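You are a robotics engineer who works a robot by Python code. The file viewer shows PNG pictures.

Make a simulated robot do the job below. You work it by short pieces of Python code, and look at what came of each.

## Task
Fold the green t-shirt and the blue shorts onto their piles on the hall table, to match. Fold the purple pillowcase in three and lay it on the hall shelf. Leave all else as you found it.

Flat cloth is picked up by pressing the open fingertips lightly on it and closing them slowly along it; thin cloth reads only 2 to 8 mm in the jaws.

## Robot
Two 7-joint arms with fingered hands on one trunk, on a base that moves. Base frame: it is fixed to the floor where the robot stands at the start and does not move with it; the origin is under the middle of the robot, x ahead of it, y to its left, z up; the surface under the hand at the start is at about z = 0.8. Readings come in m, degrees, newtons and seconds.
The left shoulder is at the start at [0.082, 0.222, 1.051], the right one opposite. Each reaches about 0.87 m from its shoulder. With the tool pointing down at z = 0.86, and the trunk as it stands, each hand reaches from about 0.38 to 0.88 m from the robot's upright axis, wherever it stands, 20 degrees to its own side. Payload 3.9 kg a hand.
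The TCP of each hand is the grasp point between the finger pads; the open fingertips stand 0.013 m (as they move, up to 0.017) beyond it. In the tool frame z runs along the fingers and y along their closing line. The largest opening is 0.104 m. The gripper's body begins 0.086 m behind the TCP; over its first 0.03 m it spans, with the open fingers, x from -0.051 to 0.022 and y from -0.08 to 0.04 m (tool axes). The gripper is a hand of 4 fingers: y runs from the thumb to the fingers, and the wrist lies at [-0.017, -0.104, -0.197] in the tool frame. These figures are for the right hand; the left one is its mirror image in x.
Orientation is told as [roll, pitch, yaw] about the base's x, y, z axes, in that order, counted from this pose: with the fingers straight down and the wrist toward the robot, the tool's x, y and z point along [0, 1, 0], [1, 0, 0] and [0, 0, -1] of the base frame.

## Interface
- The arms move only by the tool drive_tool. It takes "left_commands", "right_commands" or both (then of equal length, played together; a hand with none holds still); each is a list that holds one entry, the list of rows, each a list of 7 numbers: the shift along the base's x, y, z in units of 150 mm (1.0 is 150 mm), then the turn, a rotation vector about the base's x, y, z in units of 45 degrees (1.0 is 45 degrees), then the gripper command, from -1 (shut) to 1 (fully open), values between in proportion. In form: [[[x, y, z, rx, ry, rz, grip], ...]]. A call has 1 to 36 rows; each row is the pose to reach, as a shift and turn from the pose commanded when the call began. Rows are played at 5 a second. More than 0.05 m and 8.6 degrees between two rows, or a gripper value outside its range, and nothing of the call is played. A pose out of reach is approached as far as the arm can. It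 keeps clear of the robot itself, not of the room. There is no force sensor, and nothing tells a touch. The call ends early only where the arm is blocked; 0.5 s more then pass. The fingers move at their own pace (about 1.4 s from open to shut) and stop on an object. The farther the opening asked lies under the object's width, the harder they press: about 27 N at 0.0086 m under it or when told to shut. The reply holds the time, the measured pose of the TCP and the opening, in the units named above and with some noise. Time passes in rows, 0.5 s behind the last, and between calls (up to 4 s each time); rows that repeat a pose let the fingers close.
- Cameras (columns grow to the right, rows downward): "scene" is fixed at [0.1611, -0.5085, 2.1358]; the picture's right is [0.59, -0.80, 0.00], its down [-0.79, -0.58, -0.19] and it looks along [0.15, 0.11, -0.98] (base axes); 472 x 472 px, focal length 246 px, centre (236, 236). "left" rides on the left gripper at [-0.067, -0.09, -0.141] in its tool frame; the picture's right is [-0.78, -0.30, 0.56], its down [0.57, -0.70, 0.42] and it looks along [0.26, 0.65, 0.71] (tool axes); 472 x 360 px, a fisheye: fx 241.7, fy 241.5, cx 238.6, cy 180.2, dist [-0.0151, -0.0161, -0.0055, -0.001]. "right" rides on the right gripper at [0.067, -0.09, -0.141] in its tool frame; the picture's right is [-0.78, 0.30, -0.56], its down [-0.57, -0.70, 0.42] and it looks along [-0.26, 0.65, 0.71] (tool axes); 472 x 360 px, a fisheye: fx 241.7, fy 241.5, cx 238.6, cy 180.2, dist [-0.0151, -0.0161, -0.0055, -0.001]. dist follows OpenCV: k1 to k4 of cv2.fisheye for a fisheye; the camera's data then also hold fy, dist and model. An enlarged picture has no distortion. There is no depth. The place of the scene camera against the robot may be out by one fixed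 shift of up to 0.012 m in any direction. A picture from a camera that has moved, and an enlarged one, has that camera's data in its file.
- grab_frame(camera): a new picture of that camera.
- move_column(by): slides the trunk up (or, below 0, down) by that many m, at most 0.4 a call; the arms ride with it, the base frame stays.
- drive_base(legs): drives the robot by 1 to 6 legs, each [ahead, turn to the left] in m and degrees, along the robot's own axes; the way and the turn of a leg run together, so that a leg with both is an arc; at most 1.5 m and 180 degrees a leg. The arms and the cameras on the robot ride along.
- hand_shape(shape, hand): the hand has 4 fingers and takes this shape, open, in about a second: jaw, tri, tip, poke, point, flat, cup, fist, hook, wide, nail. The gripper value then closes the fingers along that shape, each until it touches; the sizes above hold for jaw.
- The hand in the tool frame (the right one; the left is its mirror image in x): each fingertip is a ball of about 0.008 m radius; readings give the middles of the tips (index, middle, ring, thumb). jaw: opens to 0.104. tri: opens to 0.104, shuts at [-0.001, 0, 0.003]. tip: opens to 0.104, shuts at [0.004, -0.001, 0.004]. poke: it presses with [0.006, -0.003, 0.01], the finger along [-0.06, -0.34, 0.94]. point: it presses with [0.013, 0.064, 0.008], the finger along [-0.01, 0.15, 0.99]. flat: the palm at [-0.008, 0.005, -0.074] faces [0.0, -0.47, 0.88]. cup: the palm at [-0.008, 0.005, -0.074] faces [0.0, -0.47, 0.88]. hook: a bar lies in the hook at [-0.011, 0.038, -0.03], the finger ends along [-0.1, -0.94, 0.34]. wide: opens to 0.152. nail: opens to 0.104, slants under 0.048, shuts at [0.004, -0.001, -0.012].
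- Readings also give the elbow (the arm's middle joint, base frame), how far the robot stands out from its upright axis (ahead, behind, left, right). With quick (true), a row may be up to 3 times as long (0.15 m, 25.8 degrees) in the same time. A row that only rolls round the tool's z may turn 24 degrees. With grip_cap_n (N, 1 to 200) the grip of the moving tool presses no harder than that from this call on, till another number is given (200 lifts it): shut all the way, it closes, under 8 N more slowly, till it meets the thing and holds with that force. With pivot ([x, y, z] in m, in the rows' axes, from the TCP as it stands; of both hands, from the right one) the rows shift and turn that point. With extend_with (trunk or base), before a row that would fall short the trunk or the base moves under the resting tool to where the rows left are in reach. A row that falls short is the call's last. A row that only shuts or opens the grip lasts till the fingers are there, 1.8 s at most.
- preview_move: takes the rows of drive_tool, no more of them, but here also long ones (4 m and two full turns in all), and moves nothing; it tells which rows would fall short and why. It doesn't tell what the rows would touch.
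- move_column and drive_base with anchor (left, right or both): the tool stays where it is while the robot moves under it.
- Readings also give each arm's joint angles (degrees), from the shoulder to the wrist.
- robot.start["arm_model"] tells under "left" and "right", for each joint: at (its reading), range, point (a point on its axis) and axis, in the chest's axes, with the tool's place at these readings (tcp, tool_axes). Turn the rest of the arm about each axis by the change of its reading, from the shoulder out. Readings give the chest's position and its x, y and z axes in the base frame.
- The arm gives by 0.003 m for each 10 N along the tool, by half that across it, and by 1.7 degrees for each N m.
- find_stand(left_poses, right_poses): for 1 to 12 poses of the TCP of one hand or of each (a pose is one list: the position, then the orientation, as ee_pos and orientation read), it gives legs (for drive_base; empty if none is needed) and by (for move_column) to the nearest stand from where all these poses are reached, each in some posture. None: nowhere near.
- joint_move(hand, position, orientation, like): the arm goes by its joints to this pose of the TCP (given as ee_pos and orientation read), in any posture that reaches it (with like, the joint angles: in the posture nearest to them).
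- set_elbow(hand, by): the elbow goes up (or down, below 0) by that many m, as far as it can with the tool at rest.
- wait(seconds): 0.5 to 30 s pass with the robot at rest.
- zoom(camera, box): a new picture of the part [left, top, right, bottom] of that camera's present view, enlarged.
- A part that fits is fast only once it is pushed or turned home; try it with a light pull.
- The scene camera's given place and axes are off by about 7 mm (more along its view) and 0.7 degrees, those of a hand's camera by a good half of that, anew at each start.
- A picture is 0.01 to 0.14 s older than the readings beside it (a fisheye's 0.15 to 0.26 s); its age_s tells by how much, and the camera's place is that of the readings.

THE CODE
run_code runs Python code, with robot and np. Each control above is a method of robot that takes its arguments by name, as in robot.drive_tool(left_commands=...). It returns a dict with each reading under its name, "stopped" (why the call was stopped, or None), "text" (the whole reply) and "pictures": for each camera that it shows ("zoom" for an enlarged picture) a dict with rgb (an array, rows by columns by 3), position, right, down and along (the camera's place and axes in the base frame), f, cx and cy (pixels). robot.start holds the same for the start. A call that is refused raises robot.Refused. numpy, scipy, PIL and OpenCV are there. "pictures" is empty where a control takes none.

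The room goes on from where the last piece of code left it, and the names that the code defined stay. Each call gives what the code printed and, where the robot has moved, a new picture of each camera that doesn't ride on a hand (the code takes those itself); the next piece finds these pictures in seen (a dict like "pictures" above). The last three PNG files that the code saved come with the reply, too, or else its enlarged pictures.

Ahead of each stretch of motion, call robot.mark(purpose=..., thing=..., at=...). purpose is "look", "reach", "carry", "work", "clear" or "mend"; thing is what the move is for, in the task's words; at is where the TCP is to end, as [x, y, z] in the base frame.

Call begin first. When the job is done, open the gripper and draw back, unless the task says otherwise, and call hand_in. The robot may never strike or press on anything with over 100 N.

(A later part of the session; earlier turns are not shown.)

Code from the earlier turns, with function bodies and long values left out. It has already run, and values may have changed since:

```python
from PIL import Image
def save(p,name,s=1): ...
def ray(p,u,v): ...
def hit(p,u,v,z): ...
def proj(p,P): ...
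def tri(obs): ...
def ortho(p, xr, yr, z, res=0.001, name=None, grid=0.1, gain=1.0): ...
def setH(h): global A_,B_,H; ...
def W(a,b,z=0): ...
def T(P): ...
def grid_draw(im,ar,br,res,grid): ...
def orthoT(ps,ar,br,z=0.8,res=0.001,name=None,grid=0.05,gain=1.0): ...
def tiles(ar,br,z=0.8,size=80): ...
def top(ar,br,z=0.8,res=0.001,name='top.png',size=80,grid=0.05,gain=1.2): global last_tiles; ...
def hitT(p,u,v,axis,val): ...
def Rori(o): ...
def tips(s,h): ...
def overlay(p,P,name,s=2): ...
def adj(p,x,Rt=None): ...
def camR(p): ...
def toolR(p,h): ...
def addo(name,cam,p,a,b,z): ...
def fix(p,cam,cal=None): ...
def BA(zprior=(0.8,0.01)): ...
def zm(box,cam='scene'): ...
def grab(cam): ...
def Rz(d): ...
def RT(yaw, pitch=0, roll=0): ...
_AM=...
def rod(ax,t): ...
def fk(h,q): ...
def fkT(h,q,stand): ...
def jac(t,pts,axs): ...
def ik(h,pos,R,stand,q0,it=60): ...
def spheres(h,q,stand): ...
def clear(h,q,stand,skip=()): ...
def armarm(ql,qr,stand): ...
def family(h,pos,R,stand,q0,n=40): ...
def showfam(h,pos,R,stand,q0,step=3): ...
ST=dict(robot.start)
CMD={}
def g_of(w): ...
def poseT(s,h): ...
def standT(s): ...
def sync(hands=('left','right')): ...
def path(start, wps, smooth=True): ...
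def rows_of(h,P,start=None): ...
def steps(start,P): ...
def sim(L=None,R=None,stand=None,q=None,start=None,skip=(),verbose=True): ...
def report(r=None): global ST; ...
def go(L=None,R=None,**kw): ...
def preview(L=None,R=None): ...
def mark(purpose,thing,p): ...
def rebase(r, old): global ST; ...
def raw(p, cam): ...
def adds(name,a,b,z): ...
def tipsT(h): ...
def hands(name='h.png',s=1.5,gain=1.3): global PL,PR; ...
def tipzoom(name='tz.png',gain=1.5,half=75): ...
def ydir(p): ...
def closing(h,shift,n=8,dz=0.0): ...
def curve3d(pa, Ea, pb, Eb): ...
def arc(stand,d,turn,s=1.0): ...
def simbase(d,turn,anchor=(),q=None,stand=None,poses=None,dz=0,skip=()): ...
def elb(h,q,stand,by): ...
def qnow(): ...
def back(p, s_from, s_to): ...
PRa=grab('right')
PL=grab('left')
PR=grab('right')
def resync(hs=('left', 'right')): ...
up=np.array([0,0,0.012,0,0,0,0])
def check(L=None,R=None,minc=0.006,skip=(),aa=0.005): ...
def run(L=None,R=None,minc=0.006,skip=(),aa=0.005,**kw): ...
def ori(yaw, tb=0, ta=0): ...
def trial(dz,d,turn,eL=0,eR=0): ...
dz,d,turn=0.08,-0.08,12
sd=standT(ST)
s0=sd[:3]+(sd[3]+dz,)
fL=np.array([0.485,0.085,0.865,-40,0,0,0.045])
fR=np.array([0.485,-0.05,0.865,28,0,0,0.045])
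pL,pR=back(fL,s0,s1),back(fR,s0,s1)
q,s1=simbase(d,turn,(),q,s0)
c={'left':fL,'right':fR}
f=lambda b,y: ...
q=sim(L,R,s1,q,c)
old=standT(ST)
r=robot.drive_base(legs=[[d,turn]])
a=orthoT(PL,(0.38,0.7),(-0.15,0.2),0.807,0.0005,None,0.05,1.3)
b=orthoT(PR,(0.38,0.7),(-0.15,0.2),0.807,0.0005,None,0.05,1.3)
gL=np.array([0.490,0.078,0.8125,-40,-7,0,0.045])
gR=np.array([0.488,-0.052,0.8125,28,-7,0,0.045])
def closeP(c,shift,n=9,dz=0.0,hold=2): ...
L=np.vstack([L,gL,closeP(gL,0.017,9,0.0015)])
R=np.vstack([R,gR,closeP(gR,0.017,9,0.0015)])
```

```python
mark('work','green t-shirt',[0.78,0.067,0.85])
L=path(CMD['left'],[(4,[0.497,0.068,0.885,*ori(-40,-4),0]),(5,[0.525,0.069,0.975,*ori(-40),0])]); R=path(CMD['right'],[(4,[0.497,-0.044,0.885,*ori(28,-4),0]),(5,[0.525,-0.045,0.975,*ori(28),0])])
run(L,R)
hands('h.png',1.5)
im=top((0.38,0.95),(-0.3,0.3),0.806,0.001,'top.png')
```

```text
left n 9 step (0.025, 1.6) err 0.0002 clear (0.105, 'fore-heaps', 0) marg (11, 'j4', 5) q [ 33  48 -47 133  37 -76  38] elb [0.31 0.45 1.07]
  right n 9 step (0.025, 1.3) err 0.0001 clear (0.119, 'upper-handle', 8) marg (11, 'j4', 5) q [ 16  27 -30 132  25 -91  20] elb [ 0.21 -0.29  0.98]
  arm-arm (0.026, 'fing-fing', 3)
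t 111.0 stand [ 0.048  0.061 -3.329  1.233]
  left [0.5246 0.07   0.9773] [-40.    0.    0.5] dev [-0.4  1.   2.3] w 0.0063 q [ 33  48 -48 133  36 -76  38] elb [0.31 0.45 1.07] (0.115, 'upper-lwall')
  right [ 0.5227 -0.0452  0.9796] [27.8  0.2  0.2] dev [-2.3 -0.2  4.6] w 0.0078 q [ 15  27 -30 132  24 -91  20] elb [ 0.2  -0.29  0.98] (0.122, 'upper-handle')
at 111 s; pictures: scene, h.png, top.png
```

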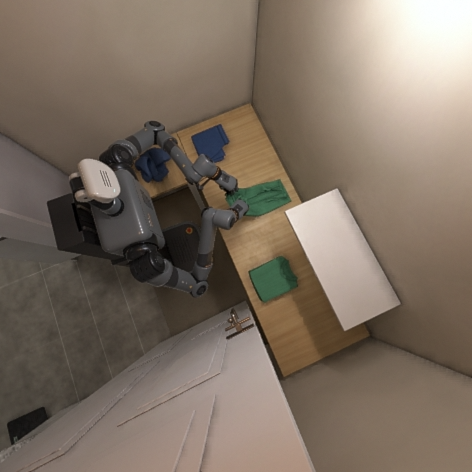

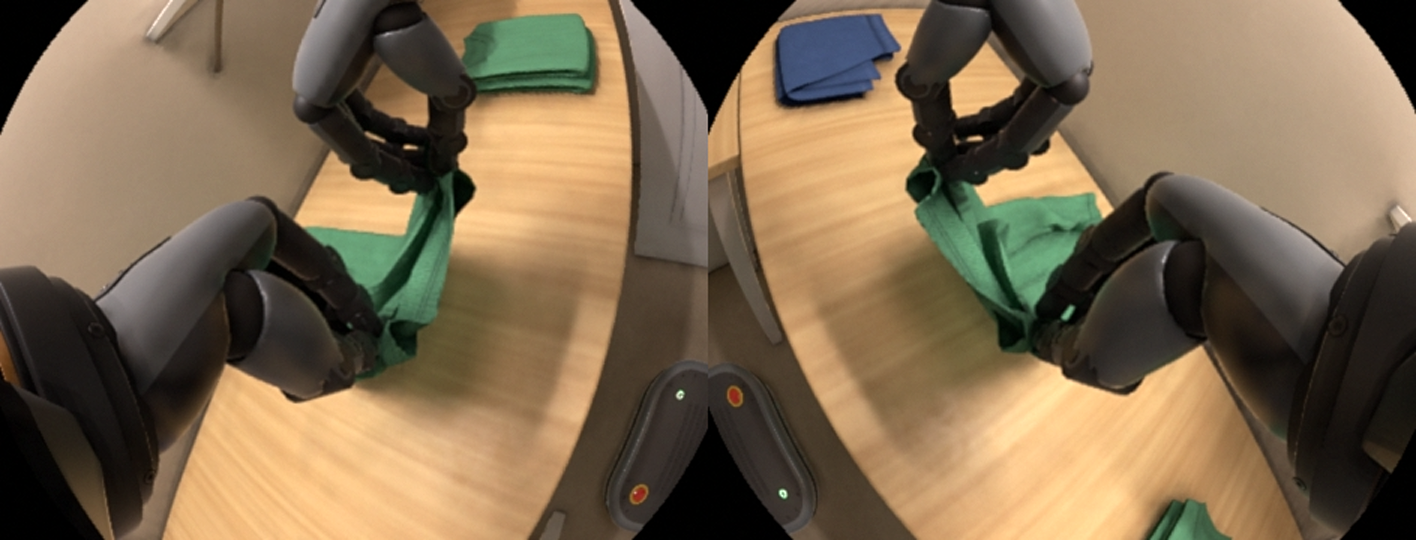

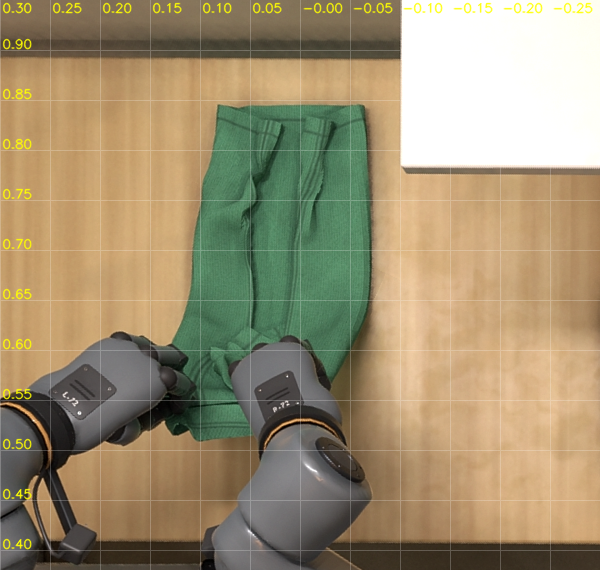

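```python
def f(b,y,tb): return [(4,[0.62,b,0.965,*ori(y,2),0]),(4,[0.725,b,0.915,*ori(y,tb*0.6),0]),(5,[0.79,b,0.85,*ori(y,tb),0])]
for tb,yr in((15,24),(8,24)):
    L=path(CMD['left'],f(0.068,-42,20)); R=path(CMD['right'],f(-0.045,yr,tb))
    sim(L,R); preview(L,R)
```

```text
left n 13 step (0.032, 3.1) err 0.0430 clear (0.085, 'hand-fwall', 9) marg (8, 'j4', 10) q [ 76   5 -61  10  93 -60 -24] elb [0.42 0.19 1.17]
  right n 13 step (0.032, 2.1) err 0.0203 clear (0.021, 'wrist-shelf', 7) marg (14, 'j4', 0) q [ 74  12 -74  25  90 -52  -3] elb [ 0.4  -0.15  1.16]
  arm-arm (0.028, 'fing-fing', 0)
left hand would fall short: row 11, 12, 13 (row 11: the arm is stretched; short by 0.012 m and 1.0 degrees; no clear posture reaches the last pose from here; it does with the base 0.1 m ahead and 0.0 to the left; it does with the tool turned by [-13.0, -27.0, -1.0] degrees about the base axes; with extend_with the robot looks for a place from which the rows are in reach)
right hand would fall short: row 12, 13 (row 12: the arm is stretched; short by 0.007 m and 0.0 degrees; the last pose is in reach with the trunk moved by -0.1 m; with extend_with the robot looks for a place from which the rows are in reach)
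left fingertips at the last pose, as now bent (base frame): [[0.717, -0.336, 0.851], [0.734, -0.333, 0.845], [0.75, -0.321, 0.845], [0.721, -0.325, 0.854]]
right fingertips at the last pose, as now bent (base frame): [[0.677, -0.418, 0.847], [0.674, -0.437, 0.846], [0.668, -0.455, 0.847], [0.661, -0.424, 0.854]]
  left n 13 step (0.032, 3.1) err 0.0430 clear (0.085, 'hand-fwall', 9) marg (8, 'j4', 10) q [ 76   5 -61  10  93 -60 -24] elb [0.42 0.19 1.17]
  right n 13 step (0.032, 1.5) err 0.0002 clear (0.025, 'wrist-shelf', 7) marg (14, 'j4', 0) q [ 63   7 -32  31  45 -55  -4] elb [ 0.39 -0.15  1.12]
  arm-arm (0.028, 'fing-fing', 0)
left hand would fall short: row 11, 12, 13 (row 11: the arm is stretched; short by 0.012 m and 1.0 degrees; no clear posture reaches the last pose from here; it does with the base 0.1 m ahead and 0.0 to the left; it does with the tool turned by [-13.0, -27.0, -1.0] degrees about the base axes; with extend_with the robot looks for a place from which the rows are in reach)
left fingertips at the last pose, as now bent (base frame): [[0.717, -0.336, 0.851], [0.734, -0.333, 0.845], [0.75, -0.321, 0.845], [0.721, -0.325, 0.854]]
right fingertips at the last pose, as now bent (base frame): [[0.677, -0.418, 0.848], [0.674, -0.437, 0.848], [0.669, -0.456, 0.849], [0.661, -0.424, 0.853]]
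at 111 s; pictures: scene
```

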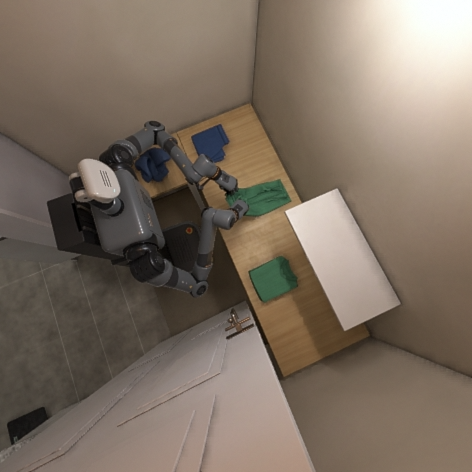

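```python
def trial(d,turn,yL,yR,tb,ta,dz=0,d2=0,eR=0):
    print('=======',d,turn,yL,yR,tb,ta,dz,d2)
    sd=standT(ST); q=qnow()
    q,s1=simbase(d,0,(),q,sd); c={h:back(CMD[h],s1,sd) for h in CMD}
    def f(b,y,tb): return [(5,[0.725,b,0.915,*ori(y,tb*0.6),0]),(5,[0.79,b,0.85,*ori(y,tb),0]),(5,[0.83,b,0.86,*ori(y,5),0])]
    L=path(c['left'],f(0.068,-42,18)); R=path(c['right'],f(-0.045,24,18))
    q=sim(L,R,s1,q,c); c={'left':L[-1],'right':R[-1]}
    print('regrip, lift')
    g=lambda b,y:[(8,[0.82,b,0.815,*ori(y),0]),(6,[0.72,b,0.97,*ori(y),0]),(6,[0.62,b,1.05,*ori(y),0])]
    L=path(c['left'],g(0.075,yL)); R=path(c['right'],g(-0.035,yR))
    q=sim(L,R,s1,q,c); c={'left':L[-1],'right':R[-1]}
    s1b=s1[:3]+(s1[3]+dz,); c={h:c[h]+np.array([0,0,dz,0,0,0,0]) for h in c}
    q,s2=simbase(d2,turn,(),q,s1b); c={h:back(c[h],s2,s1b) for h in c}
    print('place')
    g=lambda b,y:[(8,[0.475,b,1.04,*ori(y,tb,ta),0]),(5,[0.56,b,0.97,*ori(y,0,ta/2),0]),(5,[0.64,b,0.865,*ori(y,-5),0])]
    L=path(c['left'],g(-0.345,yL)); R=path(c['right'],g(-0.455,yR))
    q=sim(L,R,s2,q,c)
trial(0.08,-28,-50,-10,0,-18)
trial(0.08,-28,-55,-20,0,-10)
trial(0.08,-35,-55,-10,5,-15)
```

```text
======= 0.08 -28 -50 -10 0 -18 0 0
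 base -> [ 0.127  0.056 -3.329  1.233] err 0.0000 {'left': (0.115, 'upper-lwall', np.float64(0.07)), 'right': (0.093, 'upper-handle', np.float64(1.0)), 'aa': (0.028, 'fing-fing')}
    left [ 33  48 -48 133  36 -76  38] elb [0.39 0.45 1.07] tcp [0.604 0.066 0.974]
    right [ 15  27 -30 132  24 -91  20] elb [ 0.28 -0.29  0.98] tcp [ 0.602 -0.048  0.977]
  left n 15 step (0.035, 3.9) err 0.0003 clear (0.031, 'hand-fwall', 14) marg (13, 'j4', 0) q [ 54  26 -51  65  59 -54   2] elb [0.48 0.32 1.1 ]
  right n 15 step (0.035, 3.8) err 0.0003 clear (0.021, 'wrist-shelf', 4) marg (15, 'j4', 0) q [ 47  14 -32  63  34 -63   7] elb [ 0.42 -0.21  1.05]
  arm-arm (0.028, 'fing-fing', 0)
regrip, lift
  left n 20 step (0.041, 1.7) err 0.0002 clear (0.032, 'hand-fwall', 0) marg (11, 'j4', 19) q [ 41  52 -38 133  58 -78  27] elb [0.42 0.46 1.12]
  right n 20 step (0.041, 6.3) err 0.0001 clear (0.037, 'hand-fwall', 0) marg (3, 'j6', 17) q [  21  -12  -27  120  -25 -112   26] elb [ 0.31 -0.1   0.98]
  arm-arm (0.019, 'cam-cam', 7)
 base -> [  0.127   0.056 -31.329   1.233] err 0.0000 {'left': (0.046, 'fing-shelf', np.float64(0.87)), 'right': (0.052, 'fing-shelf', np.float64(0.27)), 'aa': (0.019, 'cam-cam')}
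    left [ 41  52 -38 133  58 -78  27] elb [0.57 0.27 1.12] tcp [ 0.571 -0.158  1.05 ]
    right [  21  -12  -27  120  -25 -112   26] elb [ 0.22 -0.17  0.98] tcp [ 0.519 -0.256  1.05 ]
place
  left n 18 step (0.039, 6.2) err 0.0002 clear (0.053, 'hand-shelf', 0) marg (12, 'j4', 0) q [ 54  17 -68  76  21 -61  57] elb [0.53 0.09 1.08]
  right n 18 step (0.038, 6.1) err 0.0002 clear (0.023, 'wrist-knob', 7) marg (3, 'j6', 0) q [ 32   3   0  76  15 -65 -13] elb [ 0.23 -0.26  1.  ]
  arm-arm (-0.009, 'cam-fore', 7)
======= 0.08 -28 -55 -20 0 -10 0 0
 base -> [ 0.127  0.056 -3.329  1.233] err 0.0000 {'left': (0.115, 'upper-lwall', np.float64(0.07)), 'right': (0.093, 'upper-handle', np.float64(1.0)), 'aa': (0.028, 'fing-fing')}
    left [ 33  48 -48 133  36 -76  38] elb [0.39 0.45 1.07] tcp [0.604 0.066 0.974]
    right [ 15  27 -30 132  24 -91  20] elb [ 0.28 -0.29  0.98] tcp [ 0.602 -0.048  0.977]
  left n 15 step (0.035, 3.9) err 0.0003 clear (0.031, 'hand-fwall', 14) marg (13, 'j4', 0) q [ 54  26 -51  65  59 -54   2] elb [0.48 0.32 1.1 ]
  right n 15 step (0.035, 3.8) err 0.0003 clear (0.021, 'wrist-shelf', 4) marg (15, 'j4', 0) q [ 47  14 -32  63  34 -63   7] elb [ 0.42 -0.21  1.05]
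  arm-arm (0.028, 'fing-fing', 0)
regrip, lift
  left n 20 step (0.041, 2.6) err 0.0003 clear (0.032, 'hand-fwall', 0) marg (13, 'j4', 19) q [ 42  53 -38 131  63 -76  21] elb [0.42 0.46 1.12]
  right n 20 step (0.041, 8.1) err 0.0003 clear (0.037, 'hand-fwall', 0) marg (3, 'j6', 16) q [  21  -17  -27  117  -36 -112   31] elb [ 0.31 -0.07  0.98]
  arm-arm (0.011, 'cam-wrist', 17)
 base -> [  0.127   0.056 -31.329   1.233] err 0.0000 {'left': (0.046, 'fing-shelf', np.float64(0.87)), 'right': (0.052, 'fing-shelf', np.float64(0.4)), 'aa': (0.011, 'cam-wrist')}
    left [ 42  53 -38 131  63 -76  21] elb [0.57 0.28 1.12] tcp [ 0.571 -0.158  1.05 ]
    right [  21  -17  -27  117  -36 -112   31] elb [ 0.22 -0.14  0.98] tcp [ 0.519 -0.256  1.05 ]
place
  left n 18 step (0.039, 5.5) err 0.0002 clear (0.052, 'hand-shelf', 0) marg (13, 'j4', 0) q [ 55  19 -68  77  25 -58  52] elb [0.54 0.1  1.08]
  right n 18 step (0.038, 5.5) err 0.0002 clear (0.018, 'wrist-knob', 7) marg (3, 'j6', 0) q [ 31  -2   2  76   4 -64  -4] elb [ 0.24 -0.24  0.99]
  arm-arm (-0.018, 'cam-fore', 7)
======= 0.08 -35 -55 -10 5 -15 0 0
 base -> [ 0.127  0.056 -3.329  1.233] err 0.0000 {'left': (0.115, 'upper-lwall', np.float64(0.07)), 'right': (0.093, 'upper-handle', np.float64(1.0)), 'aa': (0.028, 'fing-fing')}
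    left [ 33  48 -48 133  36 -76  38] elb [0.39 0.45 1.07] tcp [0.604 0.066 0.974]
    right [ 15  27 -30 132  24 -91  20] elb [ 0.28 -0.29  0.98] tcp [ 0.602 -0.048  0.977]
  left n 15 step (0.035, 3.9) err 0.0003 clear (0.031, 'hand-fwall', 14) marg (13, 'j4', 0) q [ 54  26 -51  65  59 -54   2] elb [0.48 0.32 1.1 ]
  right n 15 step (0.035, 3.8) err 0.0003 clear (0.021, 'wrist-shelf', 4) marg (15, 'j4', 0) q [ 47  14 -32  63  34 -63   7] elb [ 0.42 -0.21  1.05]
  arm-arm (0.028, 'fing-fing', 0)
regrip, lift
  left n 20 step (0.041, 2.6) err 0.0003 clear (0.032, 'hand-fwall', 0) marg (13, 'j4', 19) q [ 42  53 -38 131  63 -76  21] elb [0.42 0.46 1.12]
  right n 20 step (0.041, 6.3) err 0.0001 clear (0.037, 'hand-fwall', 0) marg (3, 'j6', 17) q [  21  -12  -27  120  -25 -112   26] elb [ 0.31 -0.1   0.98]
  arm-arm (0.026, 'cam-cam', 7)
 base -> [  0.127   0.056 -38.329   1.233] err 0.0000 {'left': (0.047, 'fing-shelf', np.float64(0.67)), 'right': (0.052, 'fing-shelf', np.float64(0.2)), 'aa': (0.026, 'cam-cam')}
    left [ 42  53 -38 131  63 -76  21] elb [0.6  0.22 1.12] tcp [ 0.542 -0.211  1.05 ]
    right [  21  -12  -27  120  -25 -112   26] elb [ 0.19 -0.17  0.98] tcp [ 0.479 -0.301  1.05 ]
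place
  left n 18 step (0.035, 7.0) err 0.0002 clear (0.077, 'hand-shelf', 0) marg (13, 'j4', 0) q [ 49  28 -64  85  22 -61  54] elb [0.56 0.1  1.07]
  right n 18 step (0.035, 6.9) err 0.0003 clear (0.019, 'wrist-bolt', 9) marg (3, 'j6', 0) q [ 38  -1  -5  66  16 -62 -13] elb [ 0.22 -0.27  1.02]
  arm-arm (0.003, 'cam-fore', 6)
at 111 s; pictures: none, as the robot has not moved
```

```python
old=standT(ST); r=robot.drive_base(legs=[[0.08,0]]); rebase(r,old)
resync()
def f(b,y,tb): return [(5,[0.725,b,0.915,*ori(y,tb*0.6),0]),(5,[0.792,b,0.85,*ori(y,tb),0])]
L=path(CMD['left'],f(0.067,-42,22)); R=path(CMD['right'],f(-0.045,24,22))
run(L,R)
hands('h.png',1.5)
im=top((0.5,0.95),(-0.2,0.25),0.815,0.0006,'top.png')
```

```text
t 112.9 stand [ 0.125  0.055 -3.344  1.232]
  left [0.6025 0.0651 0.9785] [-40.1   0.    0. ] dev [-0.   2.   4.4] w 0.0063 q [ 32  48 -47 133  37 -76  38] elb [0.39 0.45 1.07] (0.12, 'upper-lwall')
  right [ 0.6015 -0.0489  0.9811] [27.8  0.1  0.1] dev [-1.  2.  7.] w 0.0078 q [ 15  27 -30 132  24 -91  20] elb [ 0.28 -0.29  0.98] (0.092, 'upper-handle')
  left n 10 step (0.036, 3.5) err 0.0001 clear (0.045, 'hand-fwall', 9) marg (13, 'j4', 0) q [ 59  21 -49  53  72 -67  -3] elb [0.49 0.29 1.11]
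  right n 10 step (0.036, 3.6) err 0.0000 clear (0.021, 'wrist-shelf', 4) marg (14, 'j4', 0) q [ 53  11 -31  52  44 -76   5] elb [ 0.44 -0.19  1.08]
  arm-arm (0.028, 'fing-fing', 0)
t 115.8 stand [ 0.127  0.055 -3.344  1.232]
  left [0.7932 0.0668 0.8525] [-44.3  16.3 -15.1] dev [ 1.2 -0.2  2.5] w 0.0064 q [ 59  20 -48  52  71 -67  -3] elb [0.48 0.29 1.11] (0.044, 'hand-fwall')
  right [ 0.7915 -0.045   0.8517] [25.4 19.9  9.2] dev [-0.5 -0.   1.7] w 0.007 q [ 52  12 -31  53  43 -76   5] elb [ 0.44 -0.19  1.07] (0.046, 'wrist-bracket')
at 116 s; pictures: scene, h.png, top.png
```

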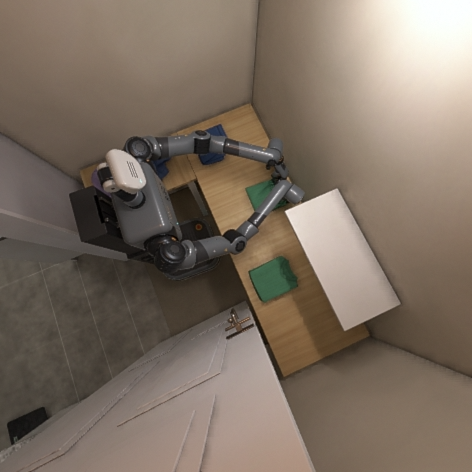

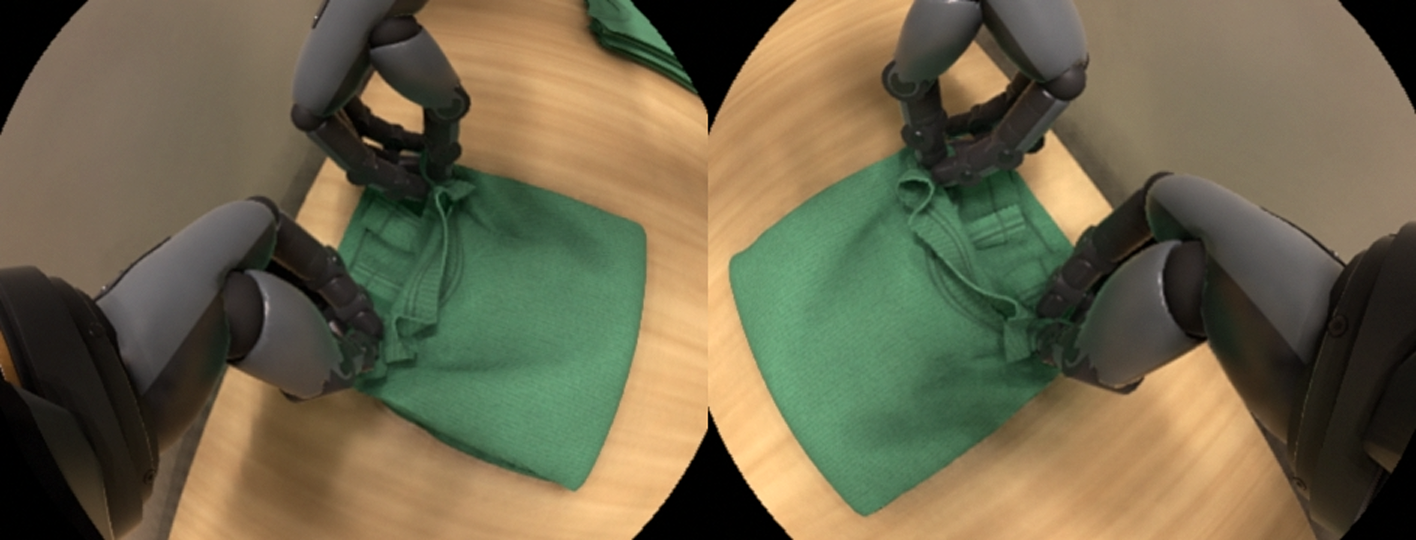

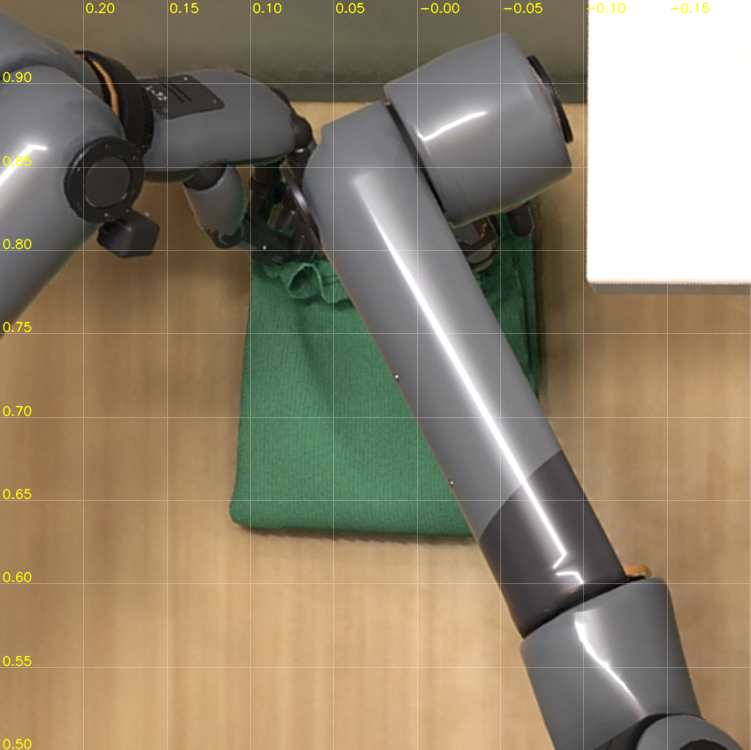

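```python
mark('clear','green t-shirt',[0.838,0.067,0.85])
def f(b,y): return [(5,[0.812,b,0.848,*ori(y,14),0.04]),(4,[0.836,b,0.846,*ori(y,3),0.04])]
L=path(CMD['left'],f(0.066,-40)); R=path(CMD['right'],f(-0.044,20))
run(L,R)
hands('h.png',1.5)
tipzoom(half=110)
```

```text
left n 9 step (0.008, 3.7) err 0.0002 clear (0.029, 'hand-fwall', 8) marg (44, 'j2', 0) q [ 53  24 -51  63  55 -51   4] elb [0.47 0.32 1.09]
  right n 9 step (0.008, 3.7) err 0.0002 clear (0.035, 'hand-fwall', 7) marg (35, 'j2', 0) q [ 46  13 -34  61  30 -59  12] elb [ 0.42 -0.2   1.05]
  arm-arm (0.028, 'fing-fing', 0)
t 118.1 stand [ 0.127  0.055 -3.344  1.232]
  left [0.8366 0.0667 0.8477] [-40.1   2.5  -1.8] dev [0.6 0.7 1.7] w 0.0408 q [ 53  24 -51  62  55 -51   4] elb [0.47 0.31 1.09] (0.029, 'hand-fwall')
  right [ 0.8365 -0.0423  0.8469] [19.7  3.   1.3] dev [0.5 1.7 0.9] w 0.0403 q [ 46  13 -33  60  30 -59  13] elb [ 0.42 -0.2   1.05] (0.034, 'hand-fwall')
at 118 s; pictures: scene, h.png, tz.png
```

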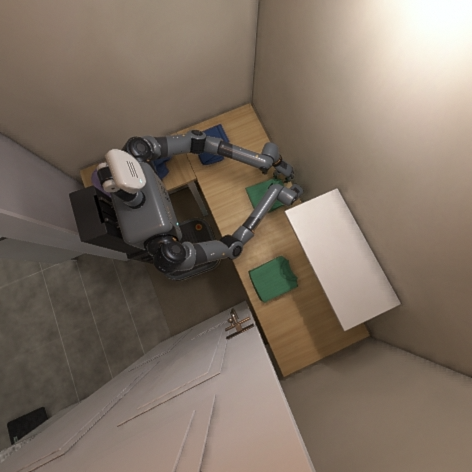

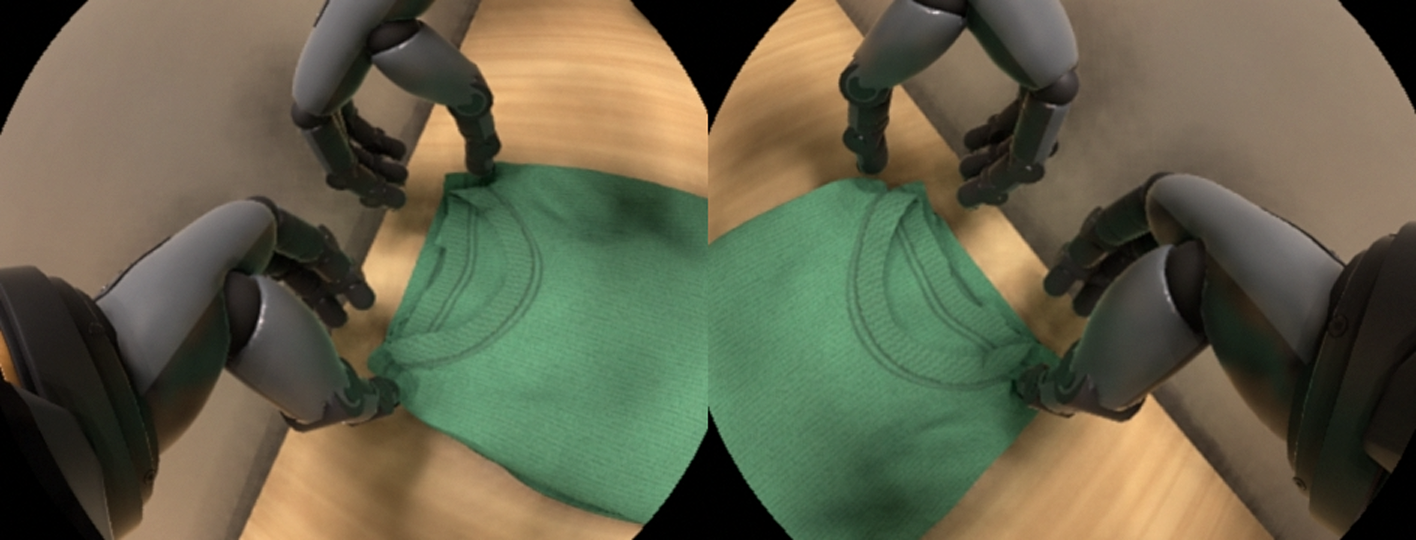

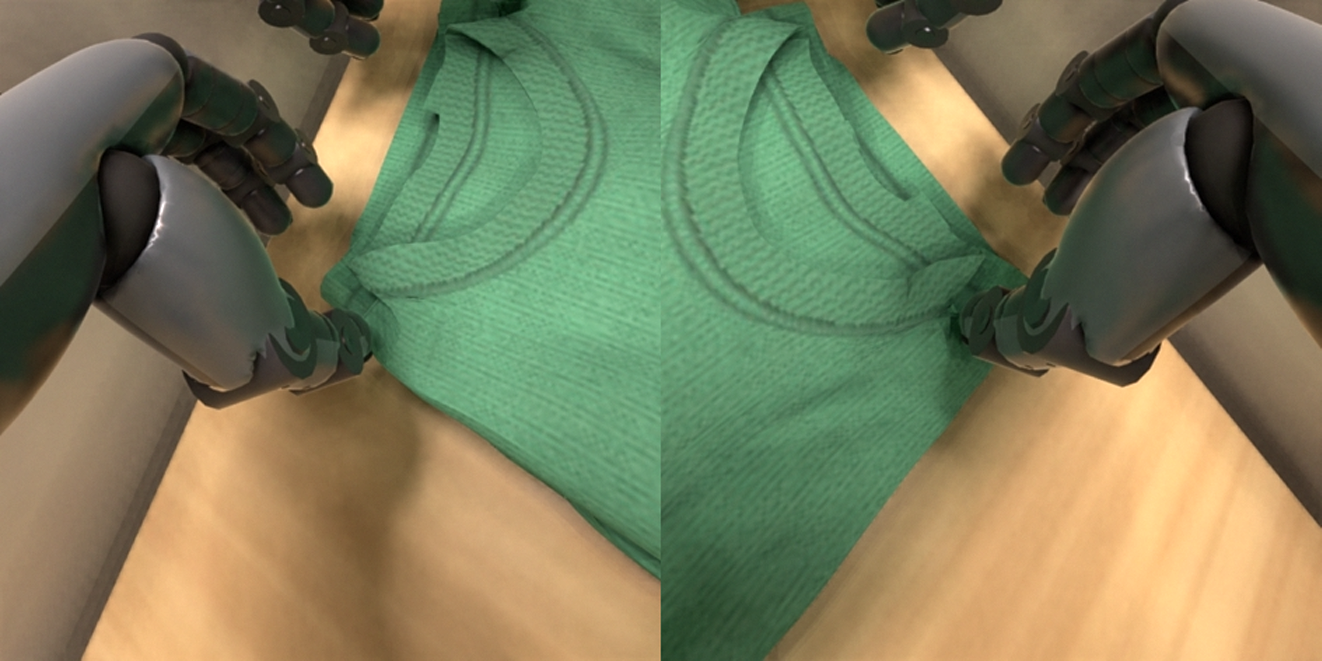

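```python
a=orthoT(PL,(0.6,0.9),(-0.12,0.15),0.82,0.0004,None,0.05,1.4)
b=orthoT(PR,(0.6,0.9),(-0.12,0.15),0.82,0.0004,None,0.05,1.4)
Image.fromarray(np.hstack([a,b])).save('lr.png')
# pile: the earlier right-hand picture beside it, and the scene camera
ims=[orthoT(p,(0.42,0.72),(-0.55,-0.27),0.835,0.0006,None,0.05,1.4) for p in (PRa,[adj(t,-np.zeros(6)) for t in tiles((0.42,0.72),(-0.55,-0.27),0.835)])]
Image.fromarray(np.hstack(ims)).save('pile.png')
save(PRa,'pra.png',2)
```

```text
at 118 s; pictures: lr.png, pile.png, pra.png
```

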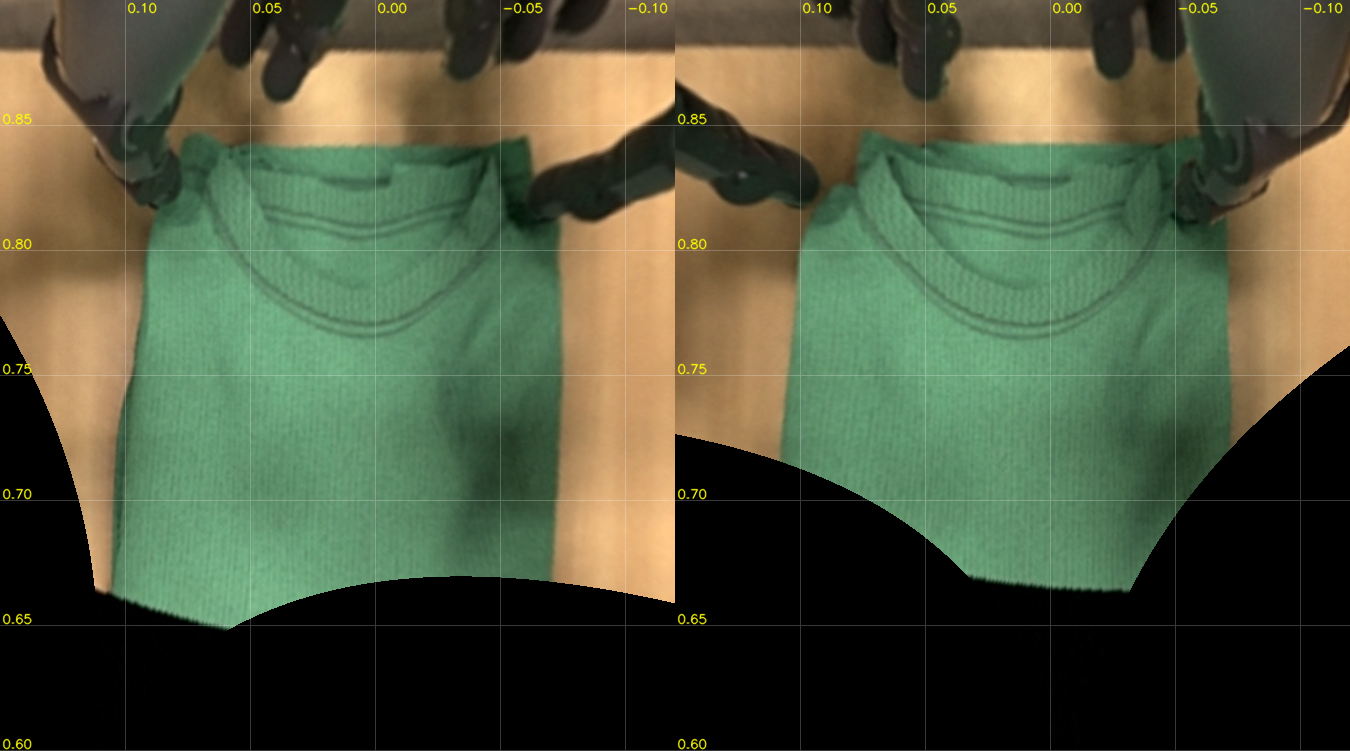

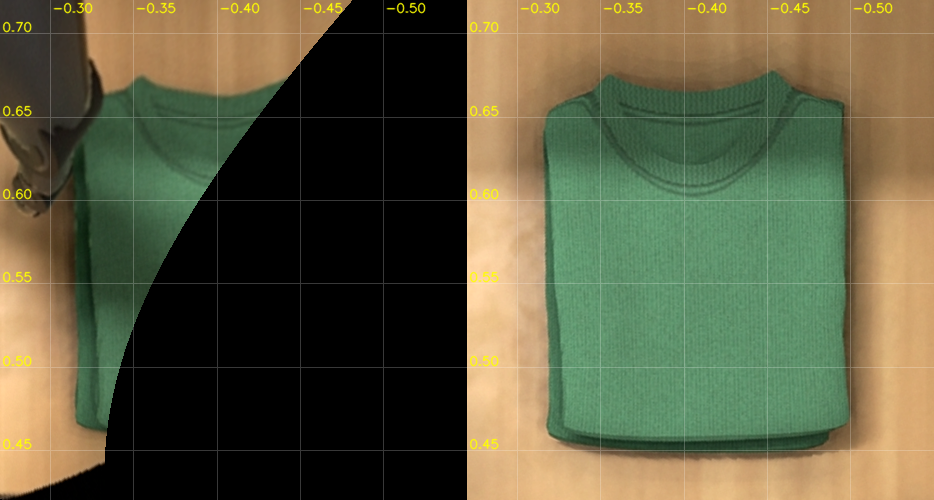

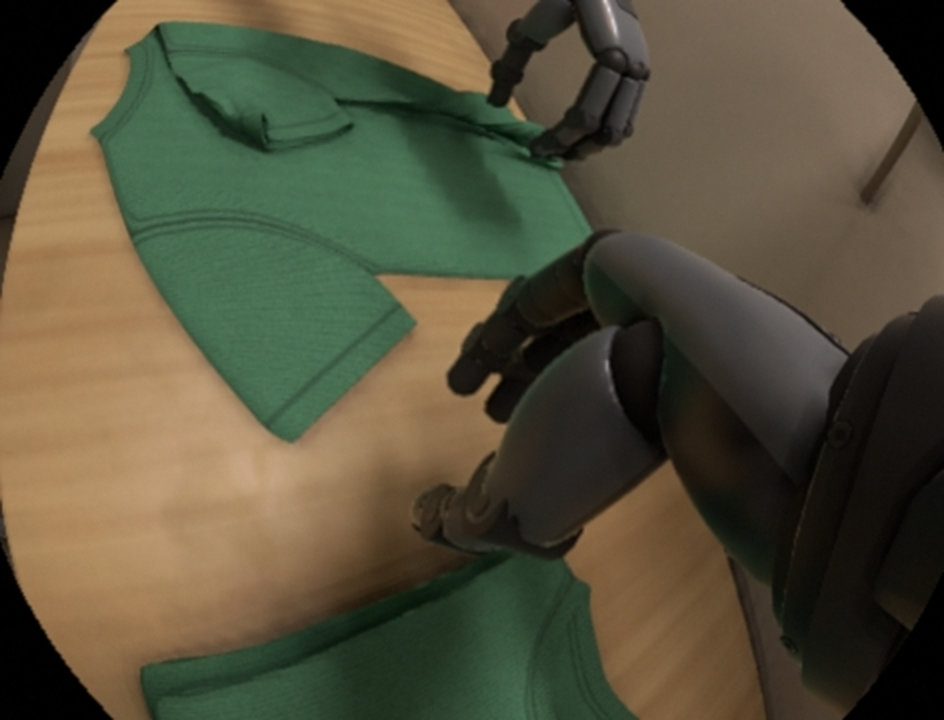

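```python
resync()
gL=np.array([0.822,0.060,0.816,-32,7.5,0,0.068]); gR=np.array([0.813,-0.047,0.816,17,7.5,0,0.068])
def cl(g,db):
    e=g.copy(); e[0]-=0.020; e[1]+=db; e[4]=15; e[2]+=0.001; e[6]=0
    m=(g+e)/2; m[4]=10; m[6]=0.036
    return path(g,[(6,m),(6,e),(2,e)],smooth=False)
up2=np.array([0,0,0.022,0,0,0,0])
L=np.vstack([path(CMD['left'],[(5,gL+up2),(4,gL)]),gL,cl(gL,0.006)]); R=np.vstack([path(CMD['right'],[(5,gR+up2),(4,gR)]),gR,cl(gR,-0.002)])
sim(L,R); preview(L,R)
```

```text
left n 24 step (0.007, 2.9) err 0.0001 clear (0.03, 'hand-fwall', 0) marg (43, 'j2', 8) q [ 54  20 -55  59  50 -62  16] elb [0.47 0.29 1.08]
  right n 24 step (0.007, 1.7) err 0.0002 clear (0.036, 'hand-fwall', 0) marg (34, 'j2', 21) q [ 46  11 -35  60  30 -70  16] elb [ 0.42 -0.19  1.05]
  arm-arm (-0.008, 'cam-cam', 21)
every row is in reach
left fingertips at the last pose, as now bent (base frame): [[0.735, -0.362, 0.806], [0.754, -0.353, 0.807], [0.772, -0.344, 0.81], [0.718, -0.31, 0.822]]
right fingertips at the last pose, as now bent (base frame): [[0.694, -0.429, 0.806], [0.69, -0.449, 0.806], [0.686, -0.469, 0.809], [0.639, -0.426, 0.822]]
at 118 s; pictures: scene
```

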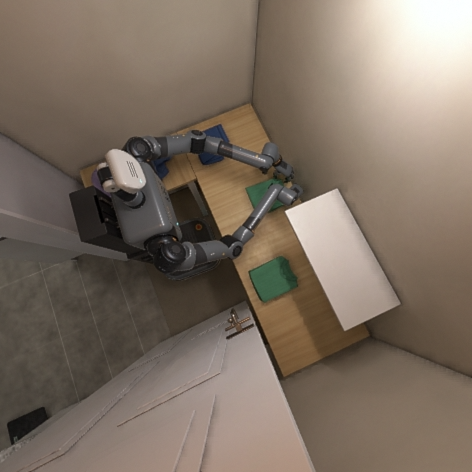

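```python
def seq(h,a,b,y,db):
    g=[a,b,0.8165,*ori(y,9),0.068]; hov=list(g); hov[2]+=0.022
    m=[a-0.010,b+db/2,0.8165,*ori(y,12),0.036]; e=[a-0.020,b+db,0.8175,*ori(y,17),0]
    return np.vstack([path(CMD[h],[(5,hov),(4,g)]),g,path(g,[(6,m),(6,e),(2,e)],smooth=False)])
L=seq('left',0.823,0.060,-38,0.006); R=seq('right',0.814,-0.047,22,-0.002)
mark('reach','green t-shirt',L[-1])
run(L,R,grip_cap_n=18)
for h in CMD: print(tipsT(h))
hands('h.png',1.5)
tipzoom(half=100)
```

```text
left n 24 step (0.007, 1.9) err 0.0001 clear (0.029, 'hand-fwall', 0) marg (43, 'j2', 7) q [ 55  20 -50  53  64 -60   1] elb [0.48 0.29 1.09]
  right n 24 step (0.007, 1.9) err 0.0002 clear (0.035, 'hand-fwall', 0) marg (35, 'j2', 8) q [ 48  12 -33  56  39 -69   7] elb [ 0.43 -0.19  1.06]
  arm-arm (0.024, 'fing-fing', 3)
t 123.3 stand [ 0.127  0.055 -3.341  1.232]
  left [0.8037 0.0649 0.8173] [-39.4  13.2 -10.7] dev [ 0.7 -1.1 -0.2] w 0.0174 q [ 55  19 -50  52  64 -60   0] elb [0.48 0.29 1.09] (0.042, 'hand-fwall')
  right [ 0.7956 -0.0523  0.8185] [22.5 15.9  6.7] dev [ 1.6 -3.3  1. ] w 0.0124 q [ 48  12 -32  55  39 -69   7] elb [ 0.43 -0.2   1.06] (0.045, 'wrist-bracket')
[[0.809  0.0504 0.8131]
 [0.8216 0.0625 0.8082]
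 [0.8316 0.0814 0.8088]
 [0.7968 0.0705 0.8192]]
[[ 0.8042 -0.04    0.8111]
 [ 0.8114 -0.0569  0.809 ]
 [ 0.8146 -0.0761  0.8118]
 [ 0.7883 -0.0544  0.82  ]]
at 123 s; pictures: scene, h.png, tz.png
```

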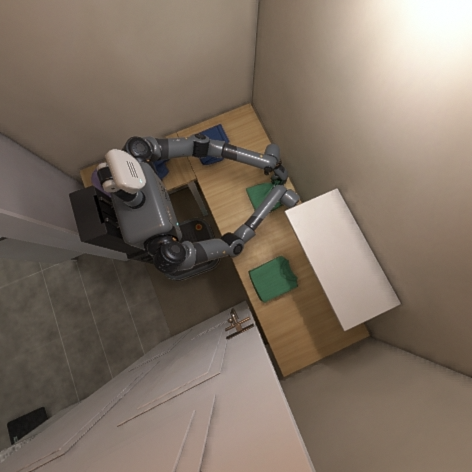

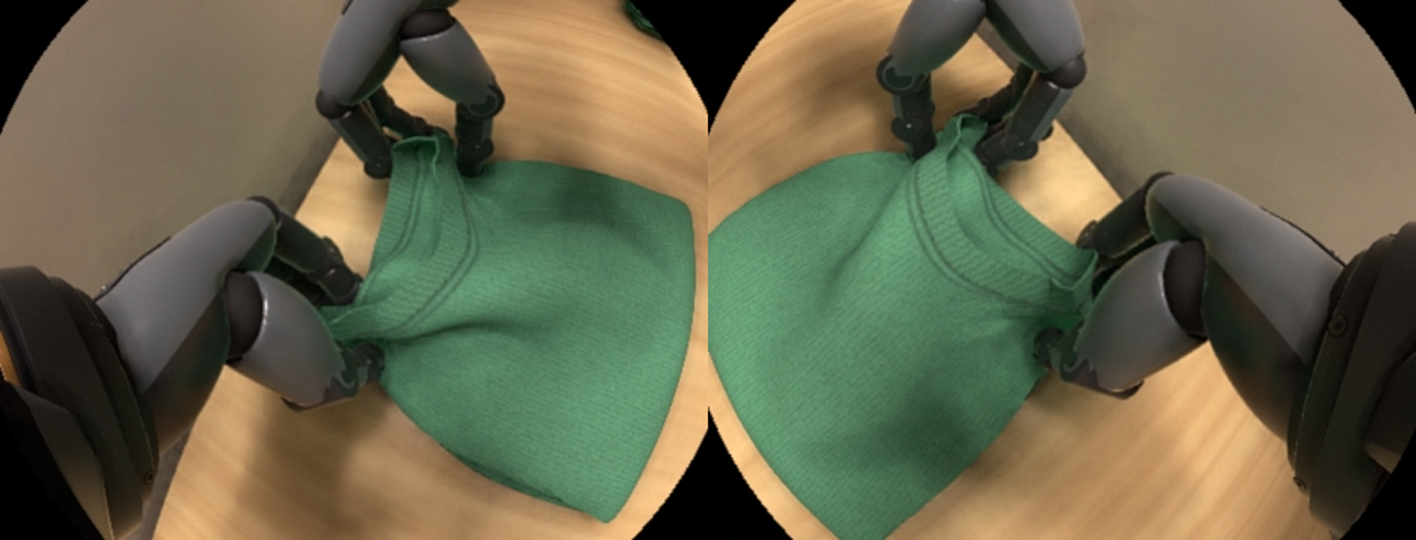

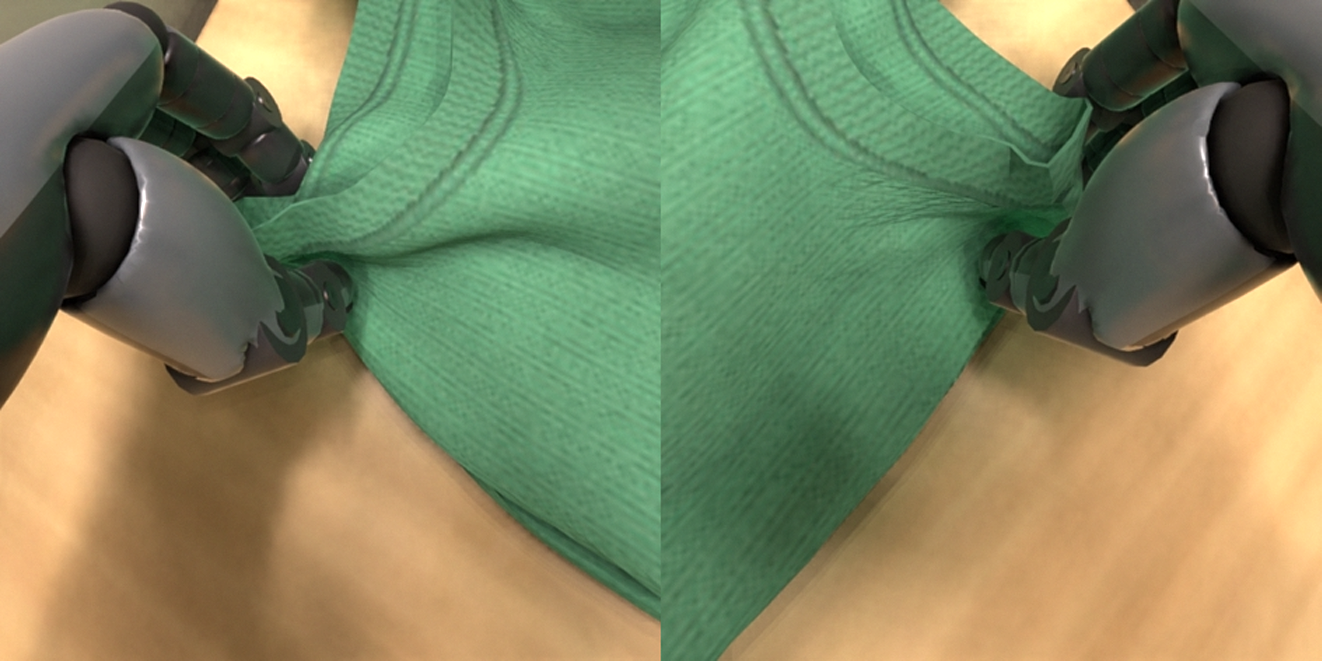

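```python
import itertools
def simq(L,R,stand,q):
    q=dict(q); w=(9,); e_=0; aa=(9,); mg=99
    for i in range(len(L)):
        for h,P in(('left',L),('right',R)):
            q[h],e=ik(h,P[i,:3],RT(*P[i,3:6]),stand,q[h]); e_=max(e_,e); w=min(w,clear(h,q[h],stand)+(h,i))
            rg=_AM[h][3]; mg=min(mg,np.minimum(q[h]-rg[:,0],rg[:,1]-q[h]).min())
        aa=min(aa,armarm(q['left'],q['right'],stand)+(i,))
    return q,round(e_,4),w,aa,round(mg)
def carry(turn,yR,yL,tb,ta,eR,verbose=False):
    sd=standT(ST); q=qnow()
    if eR: q['right']=elb('right',q['right'],sd,eR)
    g=lambda b,y:[(4,[0.765,b,0.895,*ori(y,8),0]),(4,[0.68,b,0.985,*ori(y,0),0]),(4,[0.63,b,1.035,*ori(y,-8),0])]
    L=path(CMD['left'],g(0.066,-38)); R=path(CMD['right'],g(-0.049,22))
    q,e1,w1,a1,m1=simq(L,R,sd,q); c={'left':L[-1],'right':R[-1]}
    s2=arc(sd,0,turn); wb=min(min(clear(h,q[h],arc(sd,0,turn,s))+(h,) for h in q) for s in np.linspace(0,1,10))
    c={h:back(c[h],s2,sd) for h in c}
    g=lambda b,y,y0:[(7,[0.47,b,1.03,*ori(y,tb,ta),0]),(3,[0.49,b,0.99,*ori(y,tb,ta),0]),(4,[0.57,b,0.93,*ori((y+y0)/2,0,ta/2),0]),(5,[0.627,b,0.858,*ori(y0,5),0])]
    L=path(c['left'],g(-0.358,yL,-42)); R=path(c['right'],g(-0.473,yR,15))
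    q,e2,w2,a2,m2=simq(L,R,s2,q)
    return (e1,w1,a1,m1),wb,(e2,w2,a2,m2)
for args in [(-30,0,-55,0,-20,0),(-30,5,-50,10,-22,0),(-36,0,-60,10,-18,0),(-36,10,-50,15,-25,0),(-30,-5,-65,10,-15,0),(-30,5,-55,20,-20,0.03)]:
    print(args,*carry(*args),sep='\n   ')
```

```text
(-30, 0, -55, 0, -20, 0)
   (np.float64(0.0001), (0.02, 'wrist-shelf', 'right', 4), (0.032, 'fing-fing', 0), 9)
   (0.045, 'fing-shelf', 'right')
   (np.float64(0.0003), (-0.006, 'fore-handle', 'right', 15), (0.031, 'fing-fing', 1), 10)
(-30, 5, -50, 10, -22, 0)
   (np.float64(0.0001), (0.02, 'wrist-shelf', 'right', 4), (0.032, 'fing-fing', 0), 9)
   (0.045, 'fing-shelf', 'right')
   (np.float64(0.0003), (-0.006, 'fore-handle', 'right', 15), (0.031, 'fing-fing', 1), 10)
(-36, 0, -60, 10, -18, 0)
   (np.float64(0.0001), (0.02, 'wrist-shelf', 'right', 4), (0.032, 'fing-fing', 0), 9)
   (0.045, 'fing-shelf', 'right')
   (np.float64(0.0002), (-0.002, 'fore-handle', 'right', 14), (0.03, 'fing-fing', 1), 10)
(-36, 10, -50, 15, -25, 0)
   (np.float64(0.0001), (0.02, 'wrist-shelf', 'right', 4), (0.032, 'fing-fing', 0), 9)
   (0.045, 'fing-shelf', 'right')
   (np.float64(0.0002), (-0.002, 'fore-handle', 'right', 15), (0.03, 'fing-fing', 1), 10)
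(-30, -5, -65, 10, -15, 0)
   (np.float64(0.0001), (0.02, 'wrist-shelf', 'right', 4), (0.032, 'fing-fing', 0), 9)
   (0.045, 'fing-shelf', 'right')
   (np.float64(0.0002), (-0.006, 'fore-handle', 'right', 15), (0.032, 'fing-fing', 0), 10)
(-30, 5, -55, 20, -20, 0.03)
   (np.float64(0.0001), (-0.001, 'upper-handle', 'right', 11), (0.032, 'fing-fing', 0), 7)
   (-0.022, 'upper-handle', 'right')
   (np.float64(0.0003), (-0.035, 'fore-handle', 'right', 15), (0.031, 'fing-fing', 1), 8)
at 123 s; pictures: none, as the robot has not moved
```

```python
def carry(turn,yR,yL,tb,ta,yR0,yL0,ta0,eR=0):
    sd=standT(ST); q=qnow()
    g=lambda b,y:[(4,[0.765,b,0.895,*ori(y,8),0]),(4,[0.68,b,0.985,*ori(y,0),0]),(4,[0.63,b,1.035,*ori(y,-8),0])]
    L=path(CMD['left'],g(0.066,-42)); R=path(CMD['right'],g(-0.049,14))
    q,e1,w1,a1,m1=simq(L,R,sd,q); c={'left':L[-1],'right':R[-1]}
    s2=arc(sd,0,turn); wb=min(min(clear(h,q[h],arc(sd,0,turn,s))+(h,) for h in q) for s in np.linspace(0,1,10))
    c={h:back(c[h],s2,sd) for h in c}
    if eR: q['right']=elb('right',q['right'],s2,eR)
    g=lambda b,y,y0:[(7,[0.47,b,1.03,*ori(y,tb,ta),0]),(3,[0.49,b,0.99,*ori(y,tb,ta),0]),(4,[0.57,b,0.93,*ori((y+y0)/2,0,(ta+ta0)/2),0]),(5,[0.627,b,0.858,*ori(y0,5,ta0),0])]
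    L=path(c['left'],g(-0.358,yL,yL0)); R=path(c['right'],g(-0.473,yR,yR0))
    q,e2,w2,a2,m2=simq(L,R,s2,q)
    return (e1,w1,a1,m1),wb,(e2,w2,a2,m2),np.round(q['right']),np.round(fkT('right',q['right'],s2)[2][3],2)
for args in [(-33,0,-55,0,-20,0,-50,-10),(-33,0,-55,5,-22,0,-50,-8,-0.02),(-33,-5,-60,5,-20,-5,-55,-5)]:
    print(args,*carry(*args),sep='\n   ')
```

```text
(-33, 0, -55, 0, -20, 0, -50, -10)
   (np.float64(0.0001), (0.034, 'wrist-shelf', 'right', 4), (0.033, 'fing-fing', 0), 10)
   (0.047, 'fing-shelf', 'right')
   (np.float64(0.0003), (0.002, 'wrist-bolt', 'right', 6), (0.033, 'fing-hand', 5), 10)
   [ 44.  20. -33.  67.  33. -62.  -6.]
   [ 0.21 -0.35  1.05]
(-33, 0, -55, 5, -22, 0, -50, -8, -0.02)
   (np.float64(0.0001), (0.034, 'wrist-shelf', 'right', 4), (0.033, 'fing-fing', 0), 10)
   (0.047, 'fing-shelf', 'right')
   (np.float64(0.0003), (0.011, 'wrist-bolt', 'right', 6), (0.03, 'cam-fore', 6), 10)
   [ 43.  15. -25.  65.  29. -65. -11.]
   [ 0.22 -0.33  1.04]
(-33, -5, -60, 5, -20, -5, -55, -5)
   (np.float64(0.0001), (0.034, 'wrist-shelf', 'right', 4), (0.033, 'fing-fing', 0), 10)
   (0.047, 'fing-shelf', 'right')
   (np.float64(0.0002), (0.013, 'wrist-bolt', 'right', 6), (0.03, 'fing-hand', 5), 10)
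   [ 44.  20. -31.  66.  34. -63.  -2.]
   [ 0.21 -0.35  1.05]
at 123 s; pictures: none, as the robot has not moved
```

```python
mark('carry','green t-shirt',[0.627,-0.415,0.858])
g=lambda b,y:[(6,[0.765,b,0.895,*ori(y,8),0])]
L=path(CMD['left'],g(0.066,-40)); R=path(CMD['right'],g(-0.049,18))
run(L,R)
hands('h.png',1.5)
im=top((0.55,0.95),(-0.2,0.25),0.805,0.0006,'top.png')
```

```text
left n 6 step (0.021, 2.2) err 0.0001 clear (0.046, 'hand-fwall', 0) marg (44, 'j2', 0) q [ 47  33 -48  87  53 -65  15] elb [0.45 0.37 1.08]
  right n 6 step (0.02, 2.4) err 0.0001 clear (0.033, 'wrist-shelf', 5) marg (35, 'j2', 0) q [ 37  18 -31  86  28 -78  19] elb [ 0.39 -0.23  1.02]
  arm-arm (0.032, 'fing-fing', 0)
t 125.2 stand [ 0.127  0.056 -3.341  1.232]
  left [0.764  0.066  0.8936] [-40.1   6.6  -5.1] dev [-1.   0.  -1.4] w 0.0124 q [ 47  34 -49  87  54 -64  16] elb [0.45 0.37 1.08] (0.093, 'hand-fwall')
  right [ 0.7654 -0.0508  0.896 ] [17.6  7.7  2.6] dev [ 0.4 -1.8  1. ] w 0.0116 q [ 37  18 -30  85  28 -77  19] elb [ 0.39 -0.23  1.02] (0.033, 'wrist-shelf')
at 125 s; pictures: scene, h.png, top.png
```

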